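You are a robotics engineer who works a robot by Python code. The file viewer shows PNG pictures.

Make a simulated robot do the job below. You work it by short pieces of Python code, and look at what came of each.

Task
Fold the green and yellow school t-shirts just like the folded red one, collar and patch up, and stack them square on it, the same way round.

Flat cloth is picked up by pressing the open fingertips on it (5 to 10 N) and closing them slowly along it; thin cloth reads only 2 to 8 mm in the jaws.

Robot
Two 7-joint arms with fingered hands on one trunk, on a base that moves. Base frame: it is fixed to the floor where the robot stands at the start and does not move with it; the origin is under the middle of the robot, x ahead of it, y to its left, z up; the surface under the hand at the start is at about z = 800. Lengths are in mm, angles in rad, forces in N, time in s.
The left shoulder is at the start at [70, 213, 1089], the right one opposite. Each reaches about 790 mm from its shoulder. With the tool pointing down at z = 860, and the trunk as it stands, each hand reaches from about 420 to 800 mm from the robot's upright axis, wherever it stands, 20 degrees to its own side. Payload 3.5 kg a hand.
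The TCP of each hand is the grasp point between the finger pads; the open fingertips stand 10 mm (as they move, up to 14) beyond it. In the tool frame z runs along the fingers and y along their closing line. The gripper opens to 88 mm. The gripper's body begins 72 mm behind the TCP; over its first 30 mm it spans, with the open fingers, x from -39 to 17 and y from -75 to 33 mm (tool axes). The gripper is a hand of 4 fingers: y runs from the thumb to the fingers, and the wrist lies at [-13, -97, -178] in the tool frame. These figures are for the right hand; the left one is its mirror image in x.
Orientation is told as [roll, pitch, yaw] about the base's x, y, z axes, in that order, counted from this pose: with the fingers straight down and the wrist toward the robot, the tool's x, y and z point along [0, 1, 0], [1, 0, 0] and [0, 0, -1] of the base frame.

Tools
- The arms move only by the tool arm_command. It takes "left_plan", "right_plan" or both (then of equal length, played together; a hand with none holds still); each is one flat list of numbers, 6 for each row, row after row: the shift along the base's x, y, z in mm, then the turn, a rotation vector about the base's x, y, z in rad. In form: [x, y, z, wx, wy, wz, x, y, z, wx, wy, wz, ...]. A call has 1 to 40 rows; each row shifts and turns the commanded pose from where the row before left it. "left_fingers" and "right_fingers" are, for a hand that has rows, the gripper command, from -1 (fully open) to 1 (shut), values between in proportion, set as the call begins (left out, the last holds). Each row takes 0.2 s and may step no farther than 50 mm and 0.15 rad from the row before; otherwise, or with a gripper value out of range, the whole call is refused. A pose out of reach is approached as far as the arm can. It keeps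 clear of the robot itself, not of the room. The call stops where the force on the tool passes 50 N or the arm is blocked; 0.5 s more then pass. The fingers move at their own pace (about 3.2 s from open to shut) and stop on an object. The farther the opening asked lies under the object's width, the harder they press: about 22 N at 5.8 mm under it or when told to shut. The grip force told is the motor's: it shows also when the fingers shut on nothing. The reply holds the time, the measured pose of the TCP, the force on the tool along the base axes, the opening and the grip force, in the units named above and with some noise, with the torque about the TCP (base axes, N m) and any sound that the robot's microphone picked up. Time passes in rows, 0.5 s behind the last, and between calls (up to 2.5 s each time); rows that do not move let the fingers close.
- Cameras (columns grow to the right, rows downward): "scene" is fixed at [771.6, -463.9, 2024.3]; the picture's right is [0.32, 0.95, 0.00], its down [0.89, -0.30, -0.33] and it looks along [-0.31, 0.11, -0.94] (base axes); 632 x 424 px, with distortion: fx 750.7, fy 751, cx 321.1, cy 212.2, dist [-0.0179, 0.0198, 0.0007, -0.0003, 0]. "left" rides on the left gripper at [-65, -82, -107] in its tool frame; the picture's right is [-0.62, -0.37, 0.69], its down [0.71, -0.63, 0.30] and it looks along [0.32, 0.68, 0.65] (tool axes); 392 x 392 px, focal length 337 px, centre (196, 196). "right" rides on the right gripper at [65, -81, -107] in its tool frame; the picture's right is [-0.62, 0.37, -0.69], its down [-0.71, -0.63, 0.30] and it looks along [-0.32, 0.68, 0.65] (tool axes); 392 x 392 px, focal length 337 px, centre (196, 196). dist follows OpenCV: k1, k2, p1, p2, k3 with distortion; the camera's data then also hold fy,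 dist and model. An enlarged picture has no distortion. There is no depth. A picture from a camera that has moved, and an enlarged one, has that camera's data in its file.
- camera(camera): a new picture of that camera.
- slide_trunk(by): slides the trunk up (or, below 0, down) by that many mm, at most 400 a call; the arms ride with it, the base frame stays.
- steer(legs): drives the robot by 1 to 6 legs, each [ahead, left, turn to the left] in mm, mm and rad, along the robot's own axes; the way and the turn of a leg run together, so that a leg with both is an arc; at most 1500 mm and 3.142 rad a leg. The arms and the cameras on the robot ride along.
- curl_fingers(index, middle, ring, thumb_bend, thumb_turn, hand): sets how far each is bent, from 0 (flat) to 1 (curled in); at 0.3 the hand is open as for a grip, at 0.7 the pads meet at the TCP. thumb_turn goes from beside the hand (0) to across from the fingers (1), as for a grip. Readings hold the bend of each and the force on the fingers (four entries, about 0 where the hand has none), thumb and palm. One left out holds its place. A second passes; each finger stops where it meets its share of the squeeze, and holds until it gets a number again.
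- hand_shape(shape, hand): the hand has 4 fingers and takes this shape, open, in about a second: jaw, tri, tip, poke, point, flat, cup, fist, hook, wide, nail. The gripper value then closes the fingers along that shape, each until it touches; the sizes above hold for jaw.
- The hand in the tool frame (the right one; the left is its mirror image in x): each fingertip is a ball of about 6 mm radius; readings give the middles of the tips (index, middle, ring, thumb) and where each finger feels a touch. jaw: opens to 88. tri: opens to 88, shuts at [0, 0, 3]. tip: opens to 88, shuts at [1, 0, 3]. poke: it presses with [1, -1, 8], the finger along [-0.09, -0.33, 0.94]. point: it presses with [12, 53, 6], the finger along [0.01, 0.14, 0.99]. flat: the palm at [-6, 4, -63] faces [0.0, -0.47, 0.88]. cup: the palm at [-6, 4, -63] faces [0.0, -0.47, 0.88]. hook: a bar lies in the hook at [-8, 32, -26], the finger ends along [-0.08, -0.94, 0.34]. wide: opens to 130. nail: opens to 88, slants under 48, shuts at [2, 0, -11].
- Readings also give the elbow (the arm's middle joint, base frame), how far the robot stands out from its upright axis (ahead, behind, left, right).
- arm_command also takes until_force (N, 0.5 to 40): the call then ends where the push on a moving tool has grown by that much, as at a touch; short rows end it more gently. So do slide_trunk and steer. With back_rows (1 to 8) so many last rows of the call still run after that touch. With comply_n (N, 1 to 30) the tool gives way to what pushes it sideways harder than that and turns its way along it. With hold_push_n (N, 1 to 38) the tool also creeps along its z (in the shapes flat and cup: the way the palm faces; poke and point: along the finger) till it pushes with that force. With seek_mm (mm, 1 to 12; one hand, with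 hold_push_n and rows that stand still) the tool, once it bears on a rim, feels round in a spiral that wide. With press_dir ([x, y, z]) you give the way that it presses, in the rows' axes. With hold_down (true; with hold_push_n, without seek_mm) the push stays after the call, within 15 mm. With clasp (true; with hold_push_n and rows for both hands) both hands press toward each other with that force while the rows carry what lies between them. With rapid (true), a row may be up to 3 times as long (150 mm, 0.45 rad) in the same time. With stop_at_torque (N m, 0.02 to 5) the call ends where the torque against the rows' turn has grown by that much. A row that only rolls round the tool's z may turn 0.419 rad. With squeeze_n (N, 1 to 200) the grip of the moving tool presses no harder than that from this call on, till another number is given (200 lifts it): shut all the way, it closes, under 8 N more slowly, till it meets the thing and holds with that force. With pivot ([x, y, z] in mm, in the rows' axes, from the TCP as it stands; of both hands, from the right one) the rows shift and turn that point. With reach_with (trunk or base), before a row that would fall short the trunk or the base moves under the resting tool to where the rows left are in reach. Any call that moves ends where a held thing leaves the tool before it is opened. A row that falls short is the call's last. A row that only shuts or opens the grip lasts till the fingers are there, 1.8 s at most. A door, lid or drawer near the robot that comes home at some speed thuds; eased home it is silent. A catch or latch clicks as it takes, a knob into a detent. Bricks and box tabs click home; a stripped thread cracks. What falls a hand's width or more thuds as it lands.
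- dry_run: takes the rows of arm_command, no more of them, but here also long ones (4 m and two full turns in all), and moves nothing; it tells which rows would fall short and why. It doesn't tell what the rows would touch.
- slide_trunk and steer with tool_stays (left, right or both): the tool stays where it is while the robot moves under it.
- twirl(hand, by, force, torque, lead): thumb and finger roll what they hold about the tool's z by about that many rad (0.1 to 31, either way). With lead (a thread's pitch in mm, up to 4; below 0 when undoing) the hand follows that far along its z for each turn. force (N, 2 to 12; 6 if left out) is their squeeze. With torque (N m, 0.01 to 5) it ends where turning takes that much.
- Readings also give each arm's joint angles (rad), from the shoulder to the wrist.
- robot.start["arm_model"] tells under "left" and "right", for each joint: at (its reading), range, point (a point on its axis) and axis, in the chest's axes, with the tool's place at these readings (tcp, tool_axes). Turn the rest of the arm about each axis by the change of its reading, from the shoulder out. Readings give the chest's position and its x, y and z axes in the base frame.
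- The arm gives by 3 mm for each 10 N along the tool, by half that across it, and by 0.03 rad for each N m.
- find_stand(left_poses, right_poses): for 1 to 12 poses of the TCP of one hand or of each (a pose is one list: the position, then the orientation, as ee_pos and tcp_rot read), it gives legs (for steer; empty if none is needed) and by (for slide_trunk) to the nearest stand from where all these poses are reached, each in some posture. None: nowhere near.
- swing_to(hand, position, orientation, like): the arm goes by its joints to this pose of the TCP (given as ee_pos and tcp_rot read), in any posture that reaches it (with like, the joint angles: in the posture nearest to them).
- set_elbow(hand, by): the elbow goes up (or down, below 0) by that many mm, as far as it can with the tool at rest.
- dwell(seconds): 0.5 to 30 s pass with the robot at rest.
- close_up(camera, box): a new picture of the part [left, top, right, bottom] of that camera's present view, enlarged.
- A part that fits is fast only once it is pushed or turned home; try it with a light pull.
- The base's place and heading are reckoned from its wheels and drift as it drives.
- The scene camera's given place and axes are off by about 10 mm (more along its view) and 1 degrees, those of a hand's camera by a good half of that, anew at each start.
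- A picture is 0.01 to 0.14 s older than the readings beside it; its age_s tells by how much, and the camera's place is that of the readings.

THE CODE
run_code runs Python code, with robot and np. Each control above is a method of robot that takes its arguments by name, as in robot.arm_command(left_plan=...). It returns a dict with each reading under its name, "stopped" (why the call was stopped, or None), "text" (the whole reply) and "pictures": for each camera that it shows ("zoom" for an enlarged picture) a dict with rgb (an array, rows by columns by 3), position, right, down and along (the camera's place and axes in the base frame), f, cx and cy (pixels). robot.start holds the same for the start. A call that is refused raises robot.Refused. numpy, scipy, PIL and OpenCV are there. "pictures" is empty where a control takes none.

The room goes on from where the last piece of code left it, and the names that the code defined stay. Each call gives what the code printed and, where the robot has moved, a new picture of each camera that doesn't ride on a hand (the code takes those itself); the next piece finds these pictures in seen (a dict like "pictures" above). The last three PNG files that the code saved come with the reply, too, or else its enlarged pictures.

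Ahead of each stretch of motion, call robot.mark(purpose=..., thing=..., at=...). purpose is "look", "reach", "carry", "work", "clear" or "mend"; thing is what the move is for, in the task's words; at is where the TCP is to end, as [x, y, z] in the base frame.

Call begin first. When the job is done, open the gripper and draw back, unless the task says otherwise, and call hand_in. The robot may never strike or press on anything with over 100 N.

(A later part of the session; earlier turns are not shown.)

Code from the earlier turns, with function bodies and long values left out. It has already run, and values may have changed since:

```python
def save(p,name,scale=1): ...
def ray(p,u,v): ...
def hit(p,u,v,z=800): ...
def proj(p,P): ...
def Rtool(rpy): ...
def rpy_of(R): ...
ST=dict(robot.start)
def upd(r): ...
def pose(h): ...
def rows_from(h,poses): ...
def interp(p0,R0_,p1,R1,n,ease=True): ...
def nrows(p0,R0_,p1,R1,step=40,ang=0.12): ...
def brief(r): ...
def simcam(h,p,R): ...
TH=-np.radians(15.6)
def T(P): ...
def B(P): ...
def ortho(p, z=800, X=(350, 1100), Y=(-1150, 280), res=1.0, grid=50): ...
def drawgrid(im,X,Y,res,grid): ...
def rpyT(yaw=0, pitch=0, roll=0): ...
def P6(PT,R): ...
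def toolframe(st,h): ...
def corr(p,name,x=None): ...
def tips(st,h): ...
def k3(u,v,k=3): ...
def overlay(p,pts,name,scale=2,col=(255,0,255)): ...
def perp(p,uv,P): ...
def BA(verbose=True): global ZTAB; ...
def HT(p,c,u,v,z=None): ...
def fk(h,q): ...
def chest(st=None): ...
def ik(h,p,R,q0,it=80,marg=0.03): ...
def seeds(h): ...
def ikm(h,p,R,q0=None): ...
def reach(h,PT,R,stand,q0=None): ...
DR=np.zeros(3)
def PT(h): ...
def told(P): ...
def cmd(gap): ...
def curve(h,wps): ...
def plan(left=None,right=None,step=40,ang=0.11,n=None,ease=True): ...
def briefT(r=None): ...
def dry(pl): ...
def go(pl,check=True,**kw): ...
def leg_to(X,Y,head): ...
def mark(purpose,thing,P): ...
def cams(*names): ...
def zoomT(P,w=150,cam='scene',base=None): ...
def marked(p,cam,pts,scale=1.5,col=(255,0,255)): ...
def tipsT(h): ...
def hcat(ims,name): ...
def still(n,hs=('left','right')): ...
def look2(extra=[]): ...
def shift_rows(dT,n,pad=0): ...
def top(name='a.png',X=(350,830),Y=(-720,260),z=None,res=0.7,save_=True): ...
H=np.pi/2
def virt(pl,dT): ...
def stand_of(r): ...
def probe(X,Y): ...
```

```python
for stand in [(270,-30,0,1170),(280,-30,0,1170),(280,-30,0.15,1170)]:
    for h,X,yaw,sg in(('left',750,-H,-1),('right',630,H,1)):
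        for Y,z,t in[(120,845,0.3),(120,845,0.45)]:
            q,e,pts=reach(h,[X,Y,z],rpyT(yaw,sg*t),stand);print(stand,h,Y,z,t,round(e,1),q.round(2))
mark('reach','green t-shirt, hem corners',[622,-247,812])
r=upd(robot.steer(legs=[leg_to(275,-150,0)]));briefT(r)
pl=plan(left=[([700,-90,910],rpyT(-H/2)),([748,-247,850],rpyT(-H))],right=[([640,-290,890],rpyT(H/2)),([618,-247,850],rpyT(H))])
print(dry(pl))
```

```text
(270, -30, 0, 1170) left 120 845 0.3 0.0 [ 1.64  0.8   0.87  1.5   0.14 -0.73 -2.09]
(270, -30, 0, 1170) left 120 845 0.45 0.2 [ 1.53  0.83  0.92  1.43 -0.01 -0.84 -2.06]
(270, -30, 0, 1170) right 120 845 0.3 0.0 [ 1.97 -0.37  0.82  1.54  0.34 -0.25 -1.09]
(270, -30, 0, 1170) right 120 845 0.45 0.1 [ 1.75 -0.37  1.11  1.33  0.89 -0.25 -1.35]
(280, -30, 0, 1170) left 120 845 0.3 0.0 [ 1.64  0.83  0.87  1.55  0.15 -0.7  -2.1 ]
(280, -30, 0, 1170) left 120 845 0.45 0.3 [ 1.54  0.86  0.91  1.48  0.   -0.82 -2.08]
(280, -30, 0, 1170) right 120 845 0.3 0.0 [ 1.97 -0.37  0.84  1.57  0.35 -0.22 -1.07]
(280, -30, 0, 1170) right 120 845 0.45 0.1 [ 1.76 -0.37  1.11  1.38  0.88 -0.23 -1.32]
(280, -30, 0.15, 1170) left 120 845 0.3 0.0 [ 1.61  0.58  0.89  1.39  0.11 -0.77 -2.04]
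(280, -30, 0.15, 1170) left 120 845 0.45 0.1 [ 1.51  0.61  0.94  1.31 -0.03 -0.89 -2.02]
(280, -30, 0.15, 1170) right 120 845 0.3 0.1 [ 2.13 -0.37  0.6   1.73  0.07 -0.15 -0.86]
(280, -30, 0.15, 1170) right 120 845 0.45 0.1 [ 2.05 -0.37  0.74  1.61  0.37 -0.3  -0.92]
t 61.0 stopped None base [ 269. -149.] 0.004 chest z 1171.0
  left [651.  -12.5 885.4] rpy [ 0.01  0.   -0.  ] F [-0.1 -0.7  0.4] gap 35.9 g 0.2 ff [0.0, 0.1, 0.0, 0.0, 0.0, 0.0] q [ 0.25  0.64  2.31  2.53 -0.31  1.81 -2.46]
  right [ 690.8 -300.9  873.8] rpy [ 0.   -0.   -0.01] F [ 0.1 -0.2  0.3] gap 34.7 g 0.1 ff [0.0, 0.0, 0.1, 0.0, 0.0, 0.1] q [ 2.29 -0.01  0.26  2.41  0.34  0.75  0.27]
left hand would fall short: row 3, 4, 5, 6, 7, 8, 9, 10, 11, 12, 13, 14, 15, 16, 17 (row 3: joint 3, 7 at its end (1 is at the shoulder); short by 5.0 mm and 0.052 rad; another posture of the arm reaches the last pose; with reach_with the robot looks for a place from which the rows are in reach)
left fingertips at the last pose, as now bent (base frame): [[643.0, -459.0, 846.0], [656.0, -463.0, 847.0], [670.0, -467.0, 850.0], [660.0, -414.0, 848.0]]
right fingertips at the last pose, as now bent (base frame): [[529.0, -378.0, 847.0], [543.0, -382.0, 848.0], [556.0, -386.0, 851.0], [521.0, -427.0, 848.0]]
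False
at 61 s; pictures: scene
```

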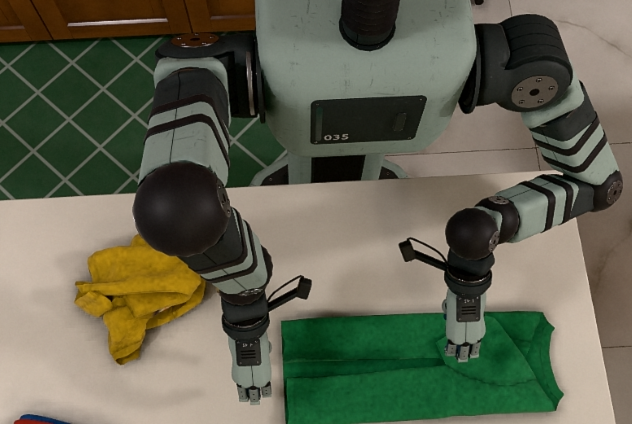

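```python
def curstand():
    b=ST['robot x, y, heading'];p=T([b[0],b[1],0])+DR
    return (p[0],p[1],b[2]-TH,ST['chest position'][2])
def swingpath(h,q1,n=8):
    cp,cR=chest();q0=np.array(ST[h+'_joint angles'])
    for s in np.linspace(0,1,n+1):
        p,R,pts,_=fk(h,q0+(q1-q0)*s);print(round(s,2),(T(cp+cR@p)+DR).round(),'elbow',T(cp+cR@pts[3]).round(),'z',(cR@R)[:,2].round(2))
q1,e,_=reach('left',[748,-215,890],rpyT(-H),curstand(),np.array([1.63,-0.04,0.91,1.33,0.27,-0.26,-1.56]));print(q1.round(2),e)
swingpath('left',q1)
```

```text
[ 1.82  0.14  0.93  1.47  0.31 -0.39 -1.57] 0.004969939157598078
0.0 [649. -11. 886.] elbow [436. 233. 929.] z [ 0.    0.01 -1.  ]
0.12 [702. -86. 906.] elbow [482. 215. 937.] z [ 0.18 -0.16 -0.97]
0.25 [ 730. -165.  929.] elbow [526. 196. 955.] z [ 0.27 -0.34 -0.9 ]
0.38 [ 733. -237.  944.] elbow [567. 178. 984.] z [ 0.27 -0.49 -0.83]
0.5 [ 720. -291.  941.] elbow [ 601.  161. 1021.] z [ 0.2  -0.57 -0.8 ]
0.62 [ 707. -317.  922.] elbow [ 628.  144. 1065.] z [ 0.09 -0.55 -0.83]
0.75 [ 706. -310.  894.] elbow [ 645.  127. 1114.] z [ 0.01 -0.44 -0.9 ]
0.88 [ 727. -271.  876.] elbow [ 653.  111. 1167.] z [-0.02 -0.24 -0.97]
1.0 [ 765. -209.  884.] elbow [ 649.   96. 1221.] z [-0.02 -0.01 -1.  ]
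at 61 s; pictures: none, as the robot has not moved
```

```python
q1,e,_=reach('left',[735,-70,895],rpyT(-H*0.8),curstand(),q1);print(q1.round(2),e);swingpath('left',q1,6)
def swing(h,P,R,like=None):
    kw=dict(hand=h,position=[float(x) for x in told(P)],orientation=[float(x) for x in rpy_of(R)])
    if like is not None: kw['like']=[float(x) for x in like]
    r=upd(robot.swing_to(**kw));briefT(r);return r
swing('left',[735,-70,895],rpyT(-H*0.8),q1)
pl=plan(left=[([745,-150,885],rpyT(-H*0.95)),([746,-245,850],rpyT(-H))],right=[([645,-285,875],rpyT(H/2)),([620,-249,850],rpyT(H))])
r=go(pl)
Lc,Rc=look2([[600,-268,806],[769,-268,806]]);S=top()
```

```text
[ 1.95  0.6   0.82  1.87  0.33 -0.16 -1.54] 0.30638893276044205
0.0 [649. -11. 886.] elbow [436. 233. 929.] z [ 0.    0.01 -1.  ]
0.17 [706. -89. 920.] elbow [496. 228. 954.] z [ 0.25 -0.18 -0.95]
0.33 [ 725. -162.  942.] elbow [546. 225. 994.] z [ 0.34 -0.36 -0.87]
0.5 [ 722. -207.  937.] elbow [ 585.  224. 1047.] z [ 0.29 -0.46 -0.84]
0.67 [ 719. -206.  910.] elbow [ 608.  223. 1108.] z [ 0.19 -0.42 -0.89]
0.83 [ 730. -155.  884.] elbow [ 615.  225. 1173.] z [ 0.08 -0.25 -0.97]
1.0 [752. -64. 888.] elbow [ 603.  227. 1238.] z [-0.02 -0.01 -1.  ]
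t 65.3 stopped None base [ 269. -149.] 0.004 chest z 1171.2
  left [734.8 -70.6 894.5] rpy [ 0.   -0.   -1.26] F [-0.1  0.4 -0.5] gap 35.9 g 0.0 ff [0.0, 0.0, 0.0, 0.0, 0.1, 0.1] q [ 1.97  0.62  0.85  1.97  0.37 -0.08 -1.51]
  right [ 689.5 -298.9  875.1] rpy [ 0. -0. -0.] F [ 0.1 -0.1  0.5] gap 34.7 g 0.1 ff [0.1, 0.0, 0.0, 0.1, 0.0, 0.0] q [ 2.29 -0.01  0.26  2.41  0.34  0.75  0.28]
t 69.8 stopped None base [ 269. -149.] 0.004 chest z 1170.7
  left [ 746.9 -244.1  850.4] rpy [-0.    0.   -1.57] F [0.  0.3 0.4] gap 35.9 g 0.0 ff [0.0, 0.1, 0.0, 0.0, 0.0, 0.0] q [ 1.74  0.05  0.94  1.44  0.31 -0.29 -1.56]
  right [ 620.  -250.5  850.4] rpy [0.   0.   1.56] F [-0.1 -0.1  0.3] gap 34.7 g 0.1 ff [0.0, 0.0, 0.1, 0.0, 0.0, 0.0] q [ 2.16  0.36  0.12  2.24 -0.35 -0.04 -1.79]
at 70 s; pictures: scene, b.png, a.png
```

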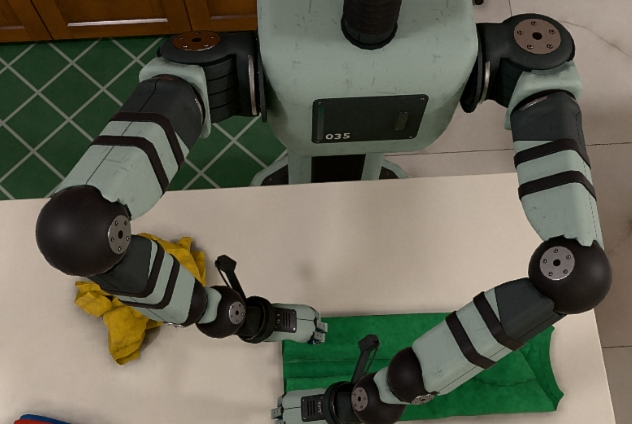

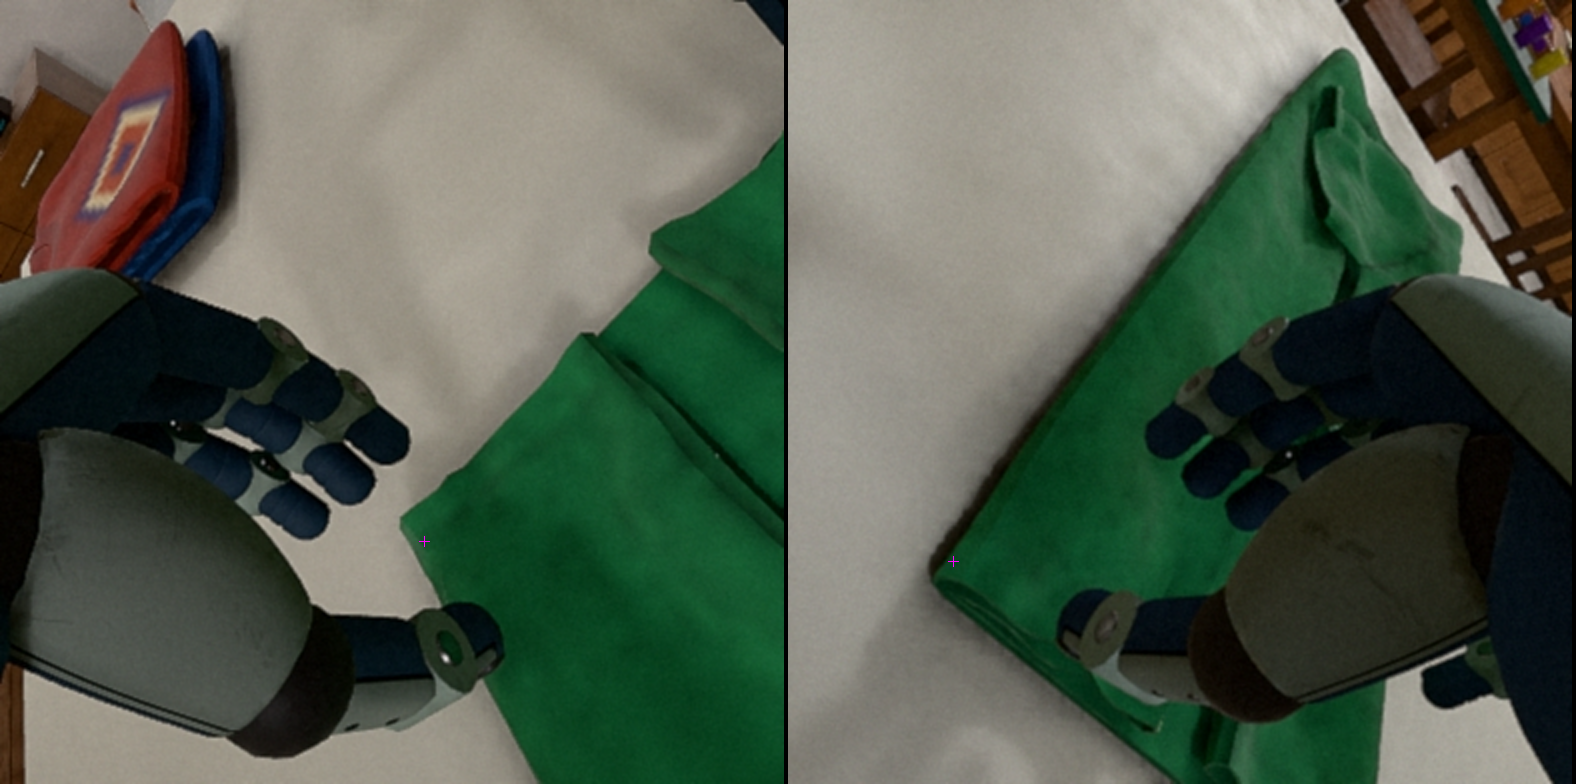

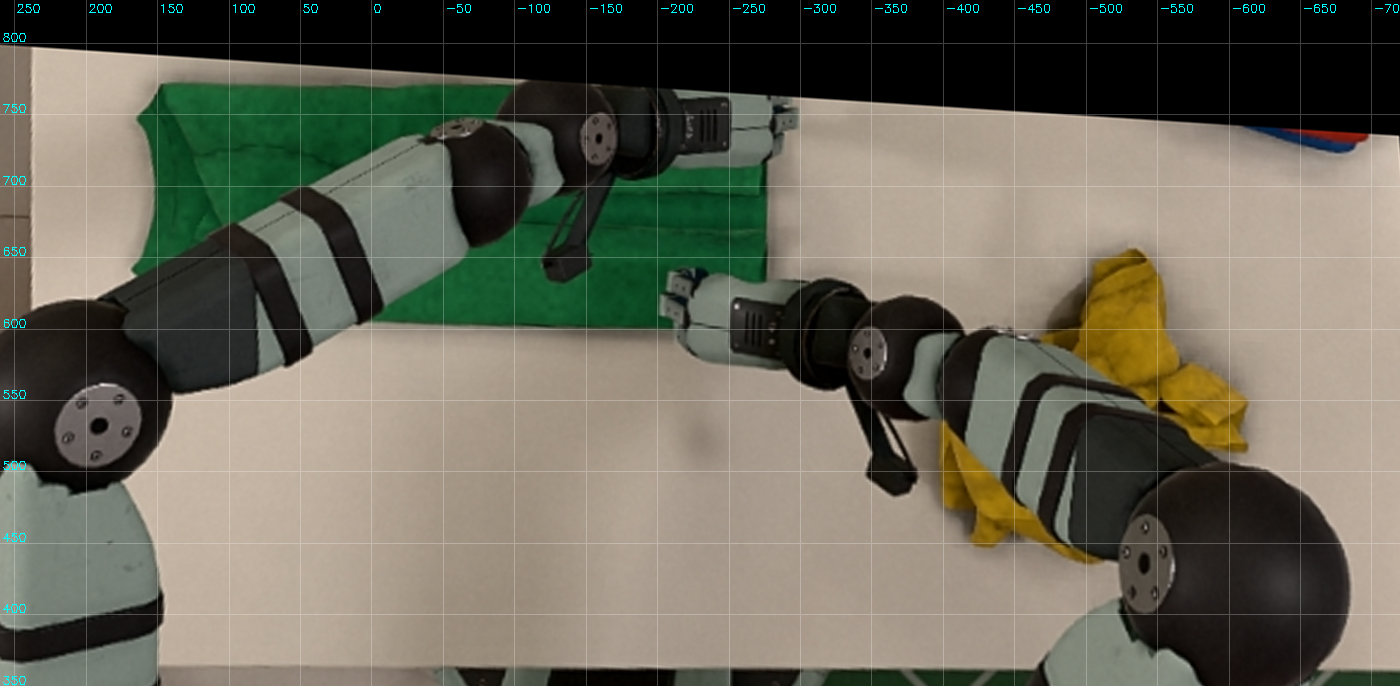

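```python
Lside=robot.close_up(camera='left',box=[0,0,150,150])['pictures']['zoom'];save(Lside,'c.png',2.5);Lside_full=Lc
a=HT(Lc,'left',*k3(402,522,2),z=811);b=HT(Rc,'right',*k3(935-788,577,2),z=809);print(a.round(),b.round())
r=go(plan(left=[([a[0]-23,a[1]+18,818],rpyT(-H))],right=[([b[0]+21,b[1]+19,818],rpyT(H))],step=15),check=False)
r=go(still(7),check=False,hold_push_n=7)
r=go(dict(left_plan=shift_rows([0,16,0],5,5),right_plan=shift_rows([0,19,0],5,5)),check=False,hold_push_n=7,left_fingers=1,right_fingers=1)
Lc,Rc=look2();S=top()
```

```text
[ 770. -275.  811.] [ 598. -275.  809.]
t 70.8 stopped None base [ 269. -149.] 0.004 chest z 1171.8
  left [ 746.2 -257.1  817.8] rpy [ 0.   -0.   -1.57] F [-0.3 -0.3  0.1] gap 35.9 g 0.1 ff [0.1, 0.0, 0.1, 0.1, 0.0, 0.0] q [ 1.66 -0.01  0.92  1.36  0.29 -0.26 -1.58]
  right [ 618.7 -255.3  817.2] rpy [0.01 0.   1.57] F [0.3 0.1 0.3] gap 34.7 g 0.1 ff [0.0, 0.1, 0.1, 0.0, 0.0, 0.0] q [ 2.04  0.38  0.13  2.17 -0.35 -0.02 -1.86]
t 72.8 stopped None base [ 269. -149.] 0.004 chest z 1171.9
  left [ 746.5 -257.2  812.6] rpy [ 0.01  0.   -1.57] F [-0.   1.1  8.4] gap 34.7 g 0.0 ff [0.1, 0.0, 0.0, 0.0, 0.1, 0.0] q [ 1.64 -0.02  0.91  1.34  0.28 -0.26 -1.58]
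  right [ 619.1 -254.4  813.1] rpy [ 0.   -0.01  1.57] F [ 0.9 -0.2  8. ] gap 35.9 g 0.1 ff [0.0, 0.1, 0.0, 0.0, 0.0, 0.0] q [ 2.02  0.38  0.13  2.15 -0.36 -0.02 -1.86]
t 75.6 stopped None base [ 269. -148.] 0.004 chest z 1171.8
  left [ 746.3 -241.4  813.2] rpy [ 0.01 -0.   -1.57] F [-0.8  0.5  7.5] gap 0.0 g 22.1 ff [0.0, 0.0, 0.0, 0.0, 0.0, 0.0] q [ 1.66  0.03  0.89  1.39  0.26 -0.25 -1.6 ]
  right [ 618.2 -234.9  813.6] rpy [ 0.   -0.    1.57] F [ 0.7 -0.2  6.9] gap 0.0 g 21.6 ff [0.0, 0.0, 0.0, 0.0, 0.0, 0.0] q [ 2.    0.33  0.18  2.16 -0.35  0.02 -1.81]
at 77 s; pictures: scene, c.png, b.png, a.png
```

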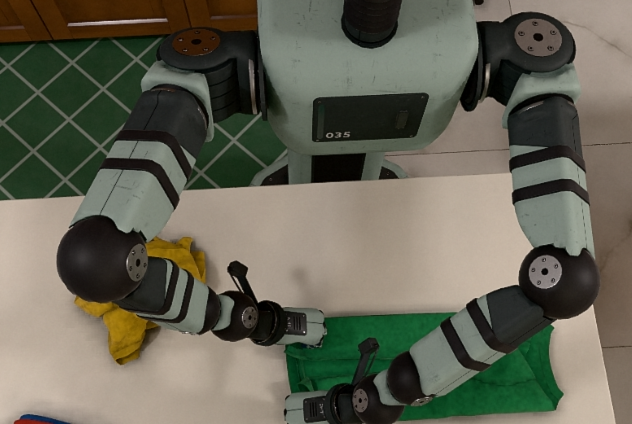

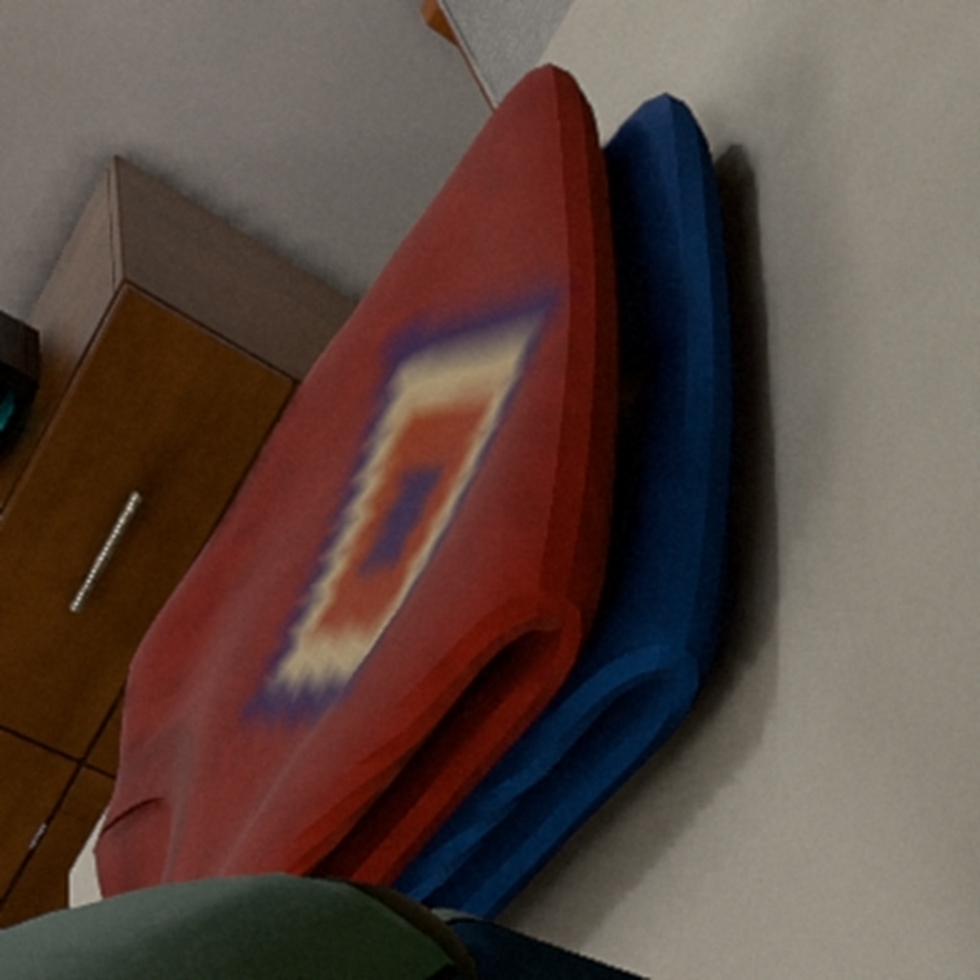

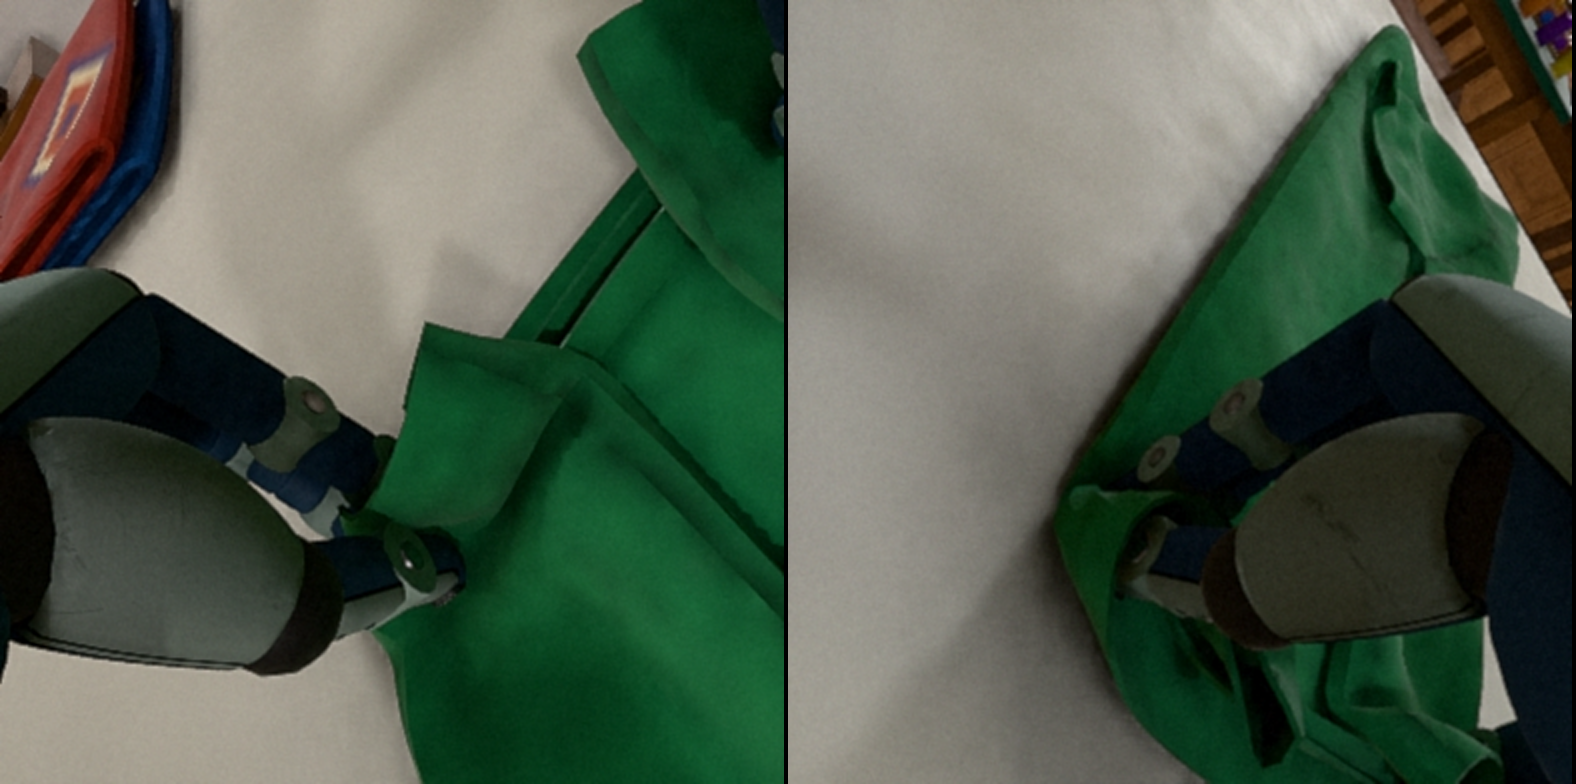

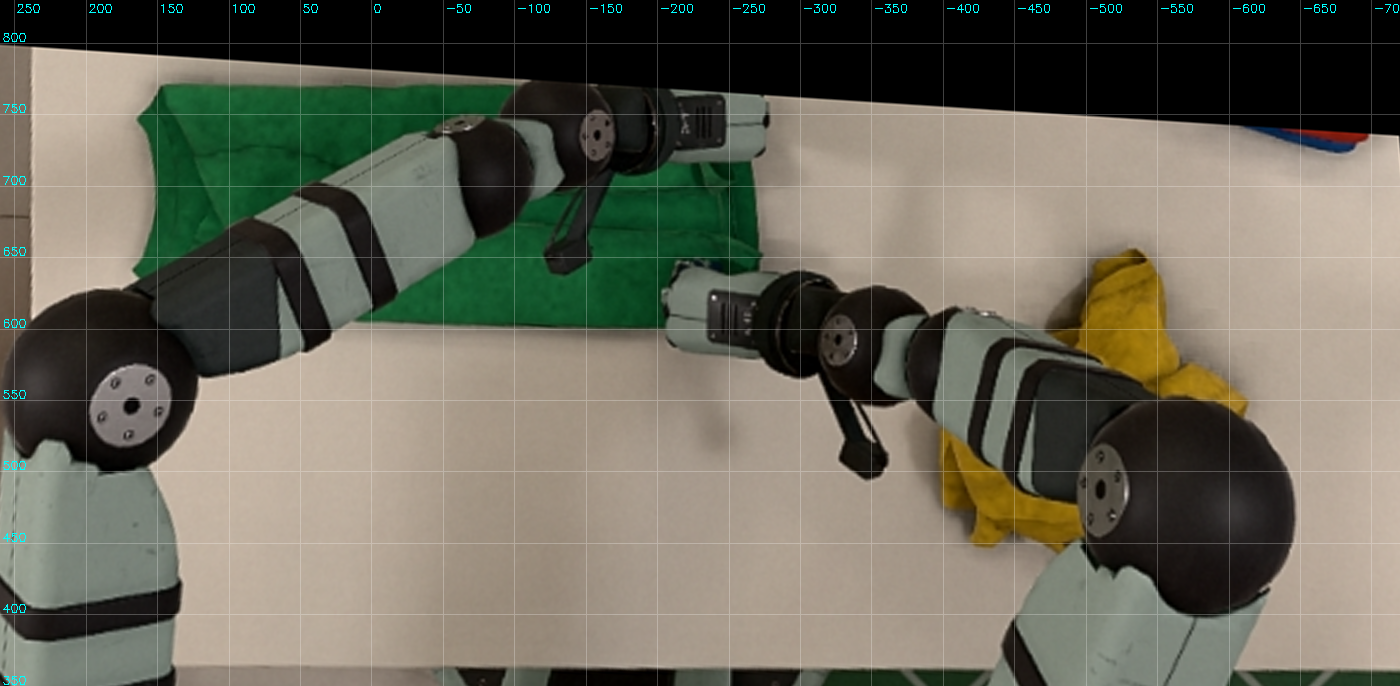

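```python
DR[:]=[1,6,0]
mark('work','green t-shirt, fold the hem up to the collar',[755,100,850])
def both(Y,z,t,dx=0): return ([747+dx,Y-3,z],rpyT(-H,-t)),([619+dx,Y+3,z],rpyT(H,t))
W=[both(-218,860,0),both(-180,912,0.03,2),both(-118,948,0.1,4)]
r=go(plan(left=[w[0] for w in W],right=[w[1] for w in W],step=30))
Lc,Rc=look2();S=top()
```

```text
t 78.8 stopped None base [ 269. -149.] 0.004 chest z 1171.4
  left [ 750.1 -118.7  945.2] rpy [-0.01 -0.1  -1.57] F [-0.3 -0.3 -0.5] gap 0.0 g 22.1 ff [0.0, 0.0, 0.1, 0.0, 0.0, 0.0] q [ 2.    0.48  0.9   1.77  0.28 -0.43 -1.63]
  right [ 622.5 -116.4  945.9] rpy [0.   0.1  1.58] F [-0.1 -0.2  0.5] gap 0.0 g 22.1 ff [0.0, 0.0, 0.0, 0.1, 0.0, 0.0] q [ 2.45  0.04  0.54  2.22 -0.15 -0.1  -1.18]
at 79 s; pictures: scene, b.png, a.png
```

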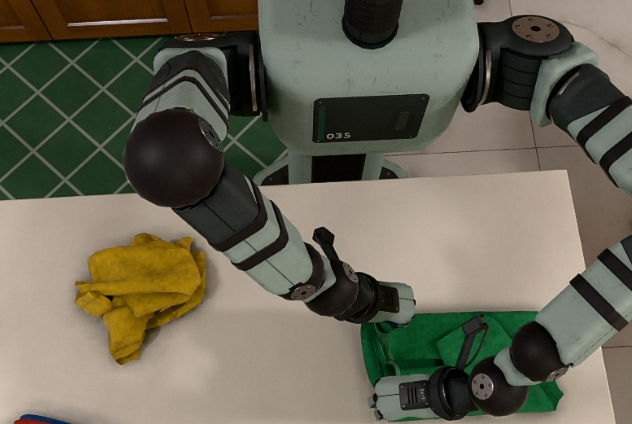

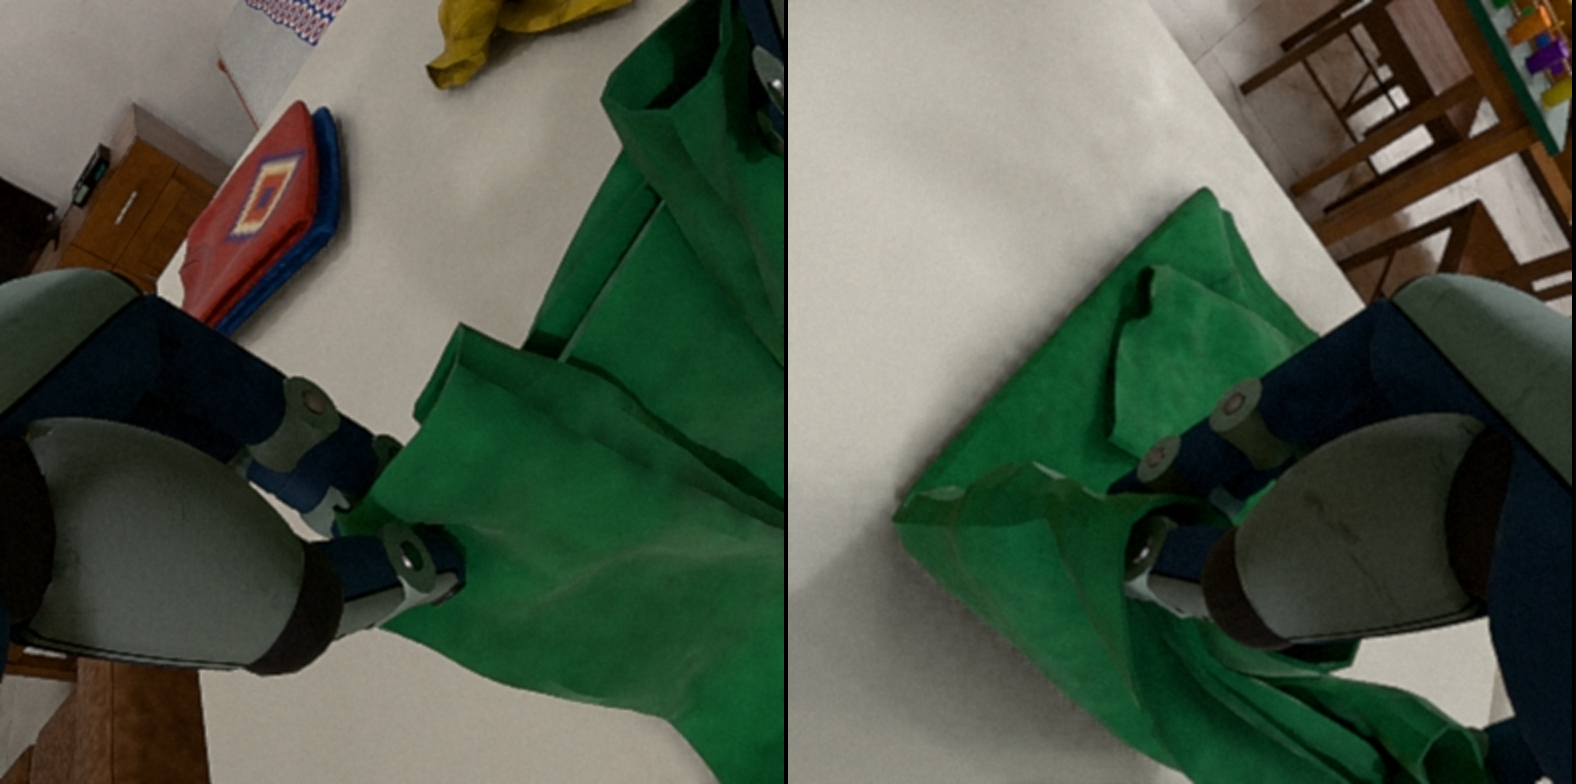

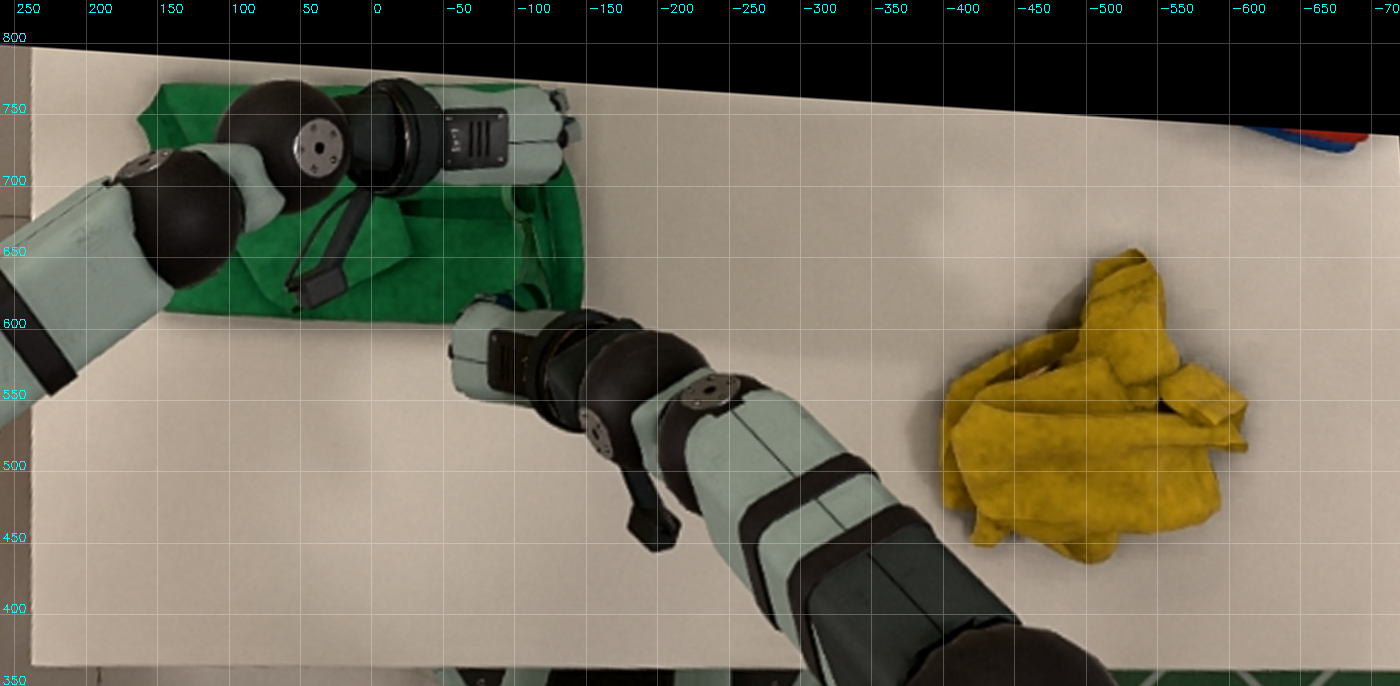

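```python
r=upd(robot.steer(legs=[leg_to(272,-28,0.04)]));briefT(r)
W=[both(45,915,0.28,5),both(88,862,0.45,6)]
r=go(plan(left=[w[0] for w in W],right=[w[1] for w in W],step=25))
Lc,Rc=look2();S=top()
```

```text
t 80.8 stopped None base [279. -38.] 0.036 chest z 1170.1
  left [752.    9.9 943.1] rpy [-0.01 -0.1  -1.54] F [ 0.2 -0.2 -0.4] gap 0.0 g 21.9 ff [0.1, 0.1, 0.0, 0.1, 0.1, 0.1] q [ 1.98  0.49  0.89  1.72  0.27 -0.48 -1.66]
  right [624.4   8.2 943. ] rpy [0.   0.1  1.61] F [-0.4 -0.2  0.5] gap 0.0 g 21.7 ff [0.0, 0.0, 0.0, 0.0, 0.0, 0.0] q [ 2.42  0.01  0.55  2.15 -0.14 -0.13 -1.15]
t 84.6 stopped None base [279. -38.] 0.036 chest z 1170.0
  left [752.   85.6 863.5] rpy [-0.   -0.45 -1.57] F [-0.4 -0.4 -0.4] gap 0.0 g 22.2 ff [0.0, 0.1, 0.0, 0.1, 0.0, 0.0] q [ 1.63  0.74  0.83  1.52 -0.1  -0.74 -1.94]
  right [624.   93.2 863.3] rpy [-0.    0.45  1.57] F [-0.1  0.1 -0.2] gap 0.0 g 22.4 ff [0.1, 0.0, 0.1, 0.1, 0.0, 0.0] q [ 1.86 -0.24  1.12  1.6   0.85 -0.19 -1.22]
at 85 s; pictures: scene, b.png, a.png
```

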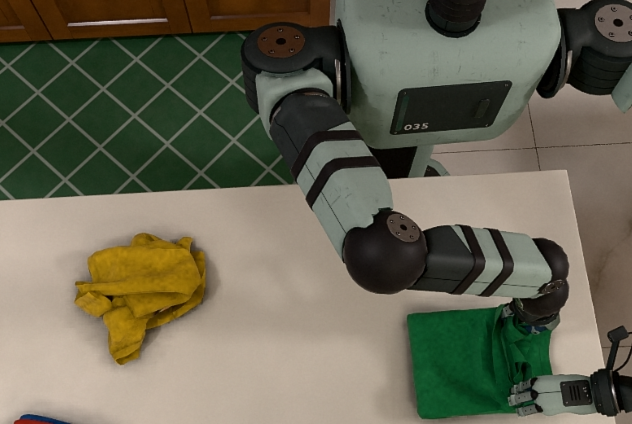

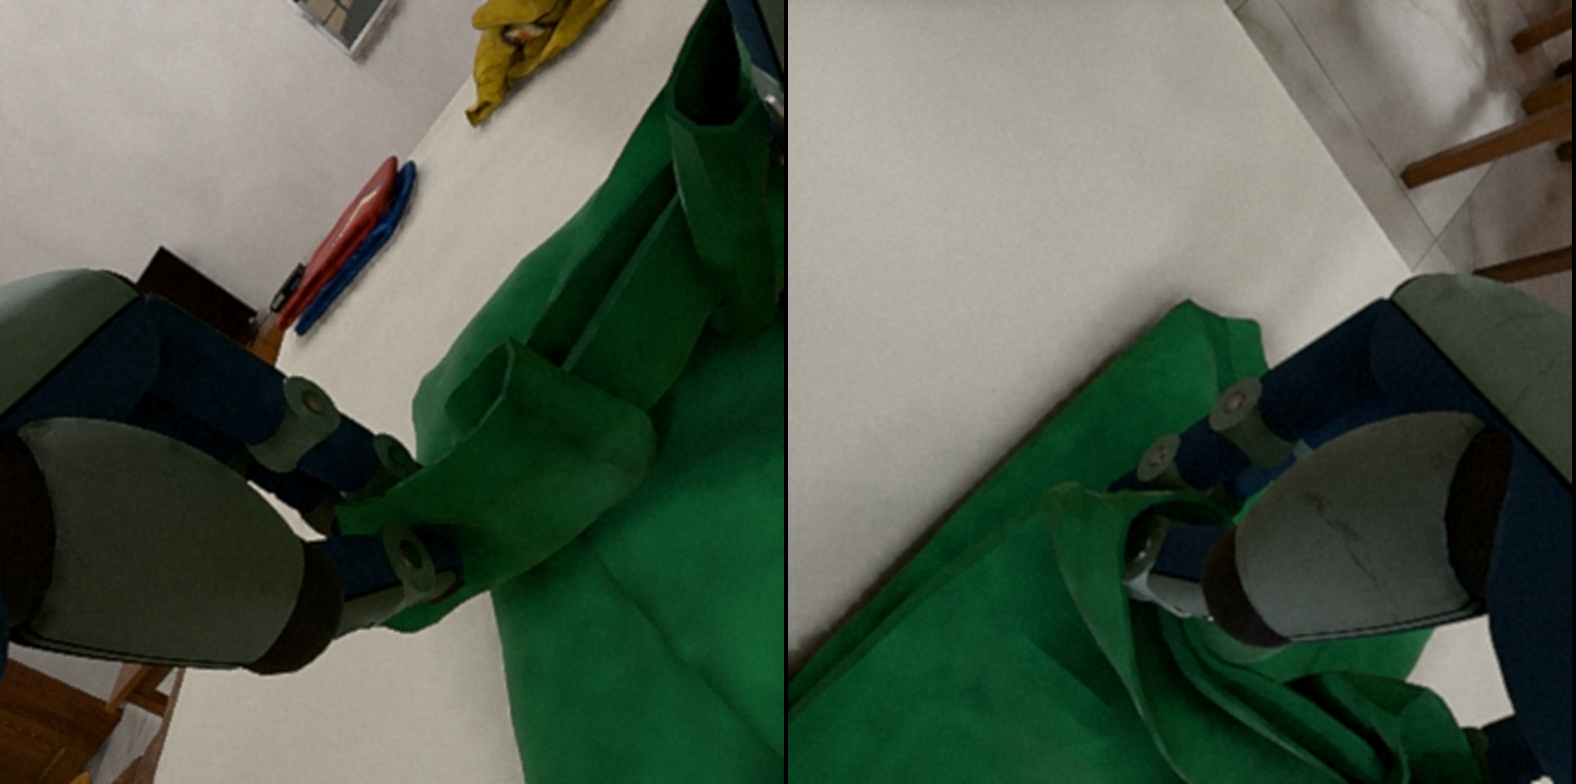

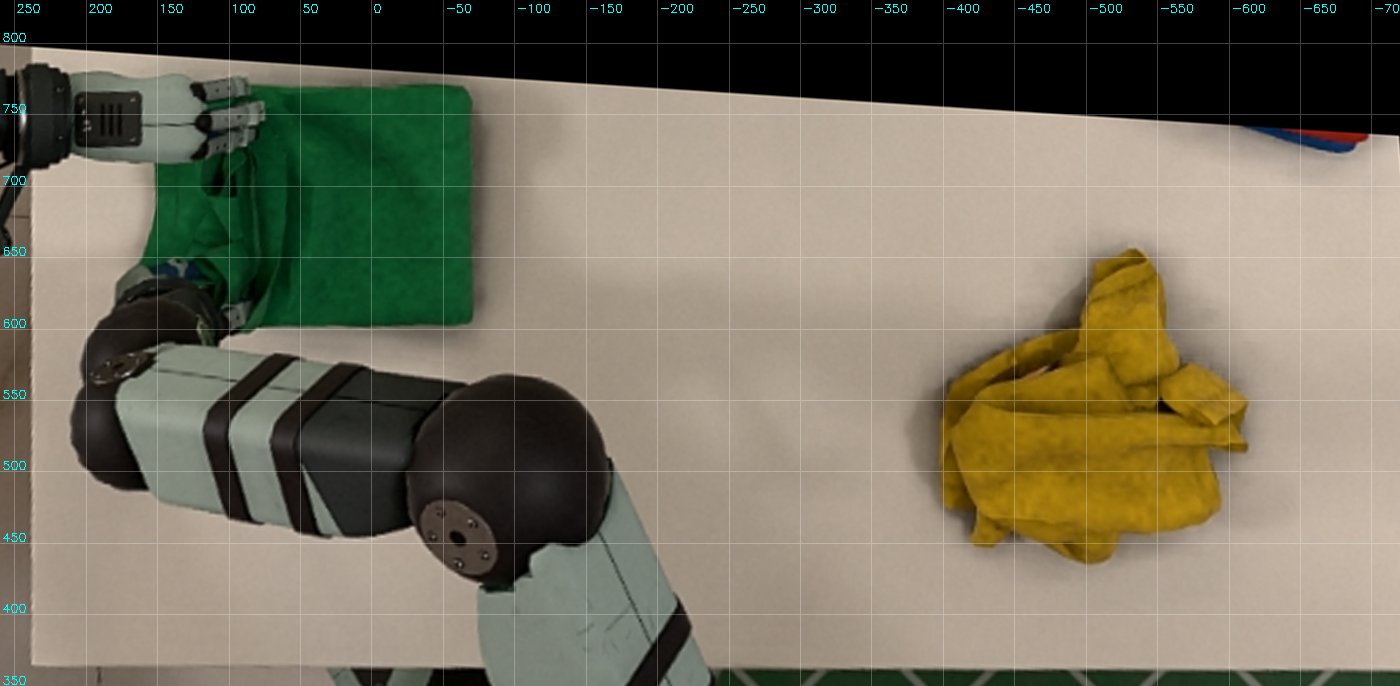

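```python
W=[both(108,856,0.45,6),both(121,846,0.45,6)]
r=go(plan(left=[w[0] for w in W],right=[w[1] for w in W],step=10))
Lc,Rc=look2();S=top(X=(500,830),Y=(-200,260),res=0.35,z=815)
```

```text
t 86.0 stopped None base [279. -38.] 0.036 chest z 1170.0
  left [753.9 118.5 845.5] rpy [ 0.   -0.45 -1.57] F [ 0.1 -0.5 -0.5] gap 0.0 g 21.7 ff [0.0, 0.0, 0.1, 0.1, 0.1, 0.0] q [ 1.59  0.76  0.8   1.44 -0.14 -0.82 -1.98]
  right [625.5 124.3 846.2] rpy [-0.    0.45  1.57] F [-0.2  0.1 -0.3] gap 0.0 g 22.4 ff [0.0, 0.0, 0.1, 0.0, 0.0, 0.1] q [ 1.81 -0.35  1.08  1.44  0.83 -0.22 -1.24]
at 87 s; pictures: scene, b.png, a.png
```

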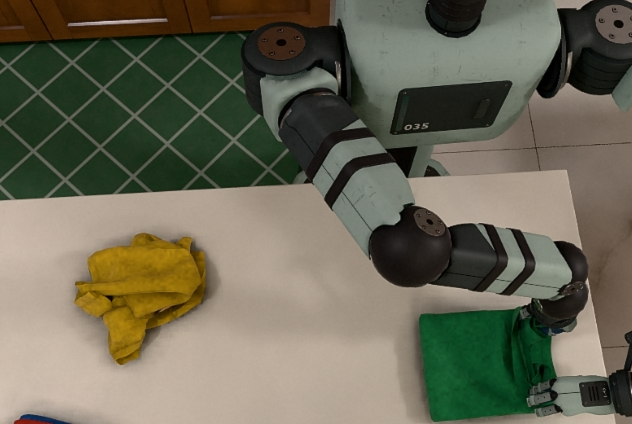

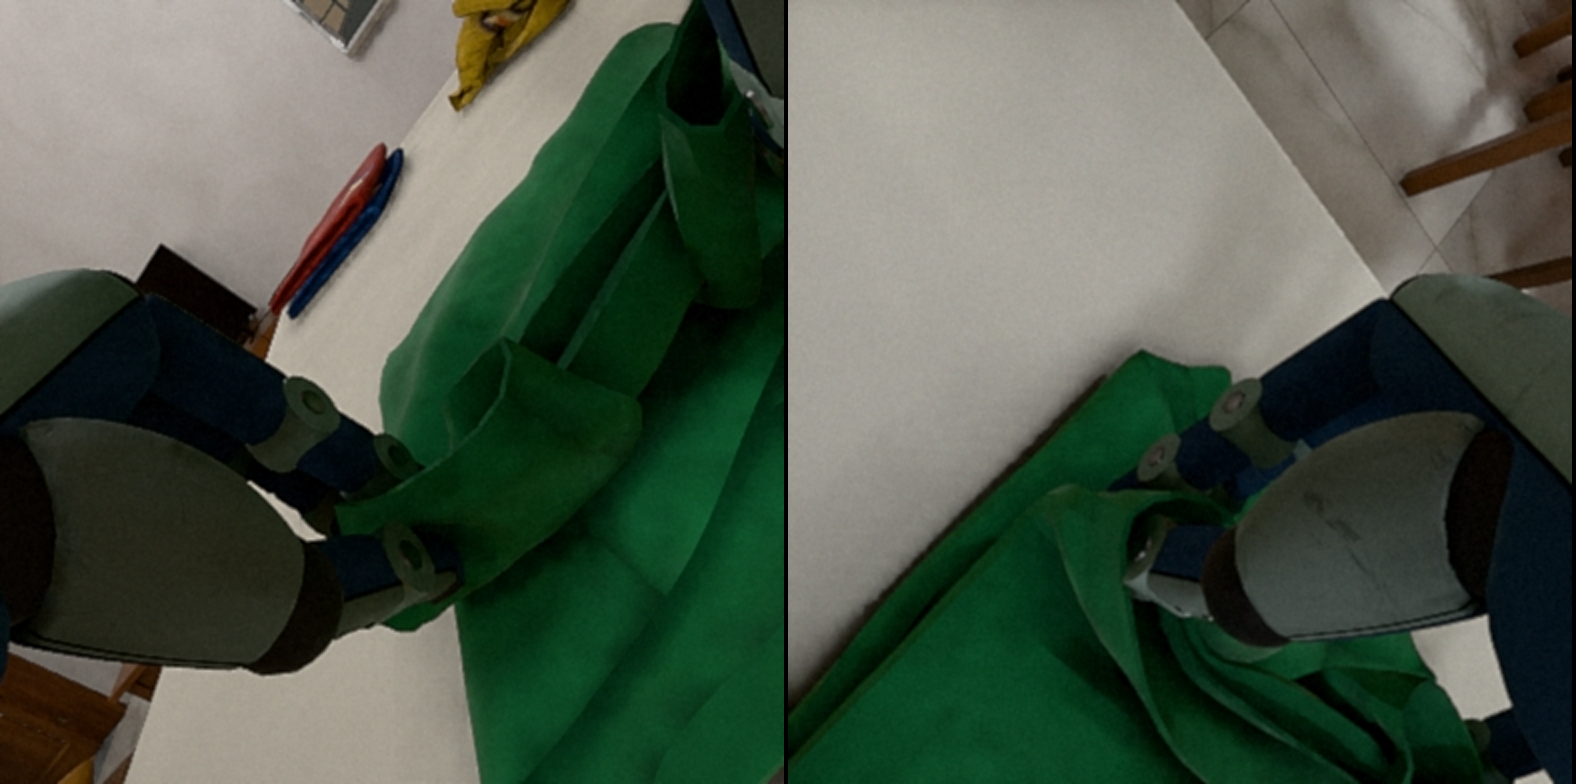

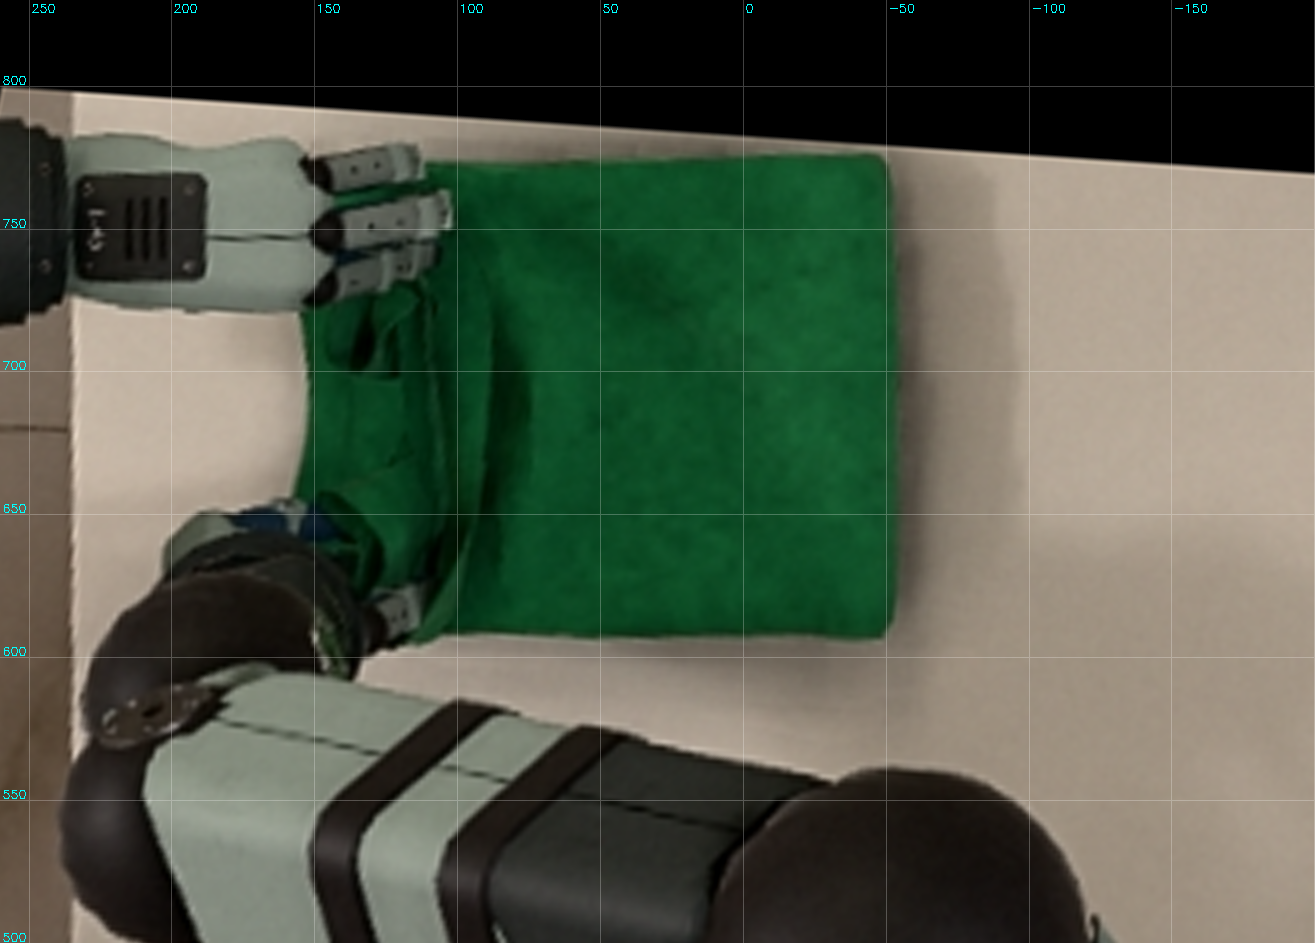

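```python
mark('clear','green t-shirt, hem',[753,180,835])
W=[both(138,843,0.33,6)]
r=go(plan(left=[w[0] for w in W],right=[w[1] for w in W],n=7,ease=False),left_fingers=cmd(34),right_fingers=cmd(34))
Lc,Rc=look2();S=top(X=(500,830),Y=(-200,260),res=0.35,z=815)
```

```text
t 88.5 stopped None base [279. -38.] 0.036 chest z 1169.8
  left [753.3 134.  843. ] rpy [ 0.   -0.33 -1.57] F [ 0.2  0.1 -0.3] gap 34.3 g 0.0 ff [0.0, 0.0, 0.0, 0.0, 0.1, 0.0] q [ 1.69  0.75  0.72  1.48 -0.06 -0.77 -2.  ]
  right [624.8 140.8 843.2] rpy [0.01 0.33 1.57] F [-0.5  0.2  0. ] gap 33.6 g 0.1 ff [0.0, 0.1, 0.0, 0.1, 0.0, 0.1] q [ 1.76 -0.29  1.11  1.48  0.76 -0.14 -1.27]
at 90 s; pictures: scene, b.png, a.png
```

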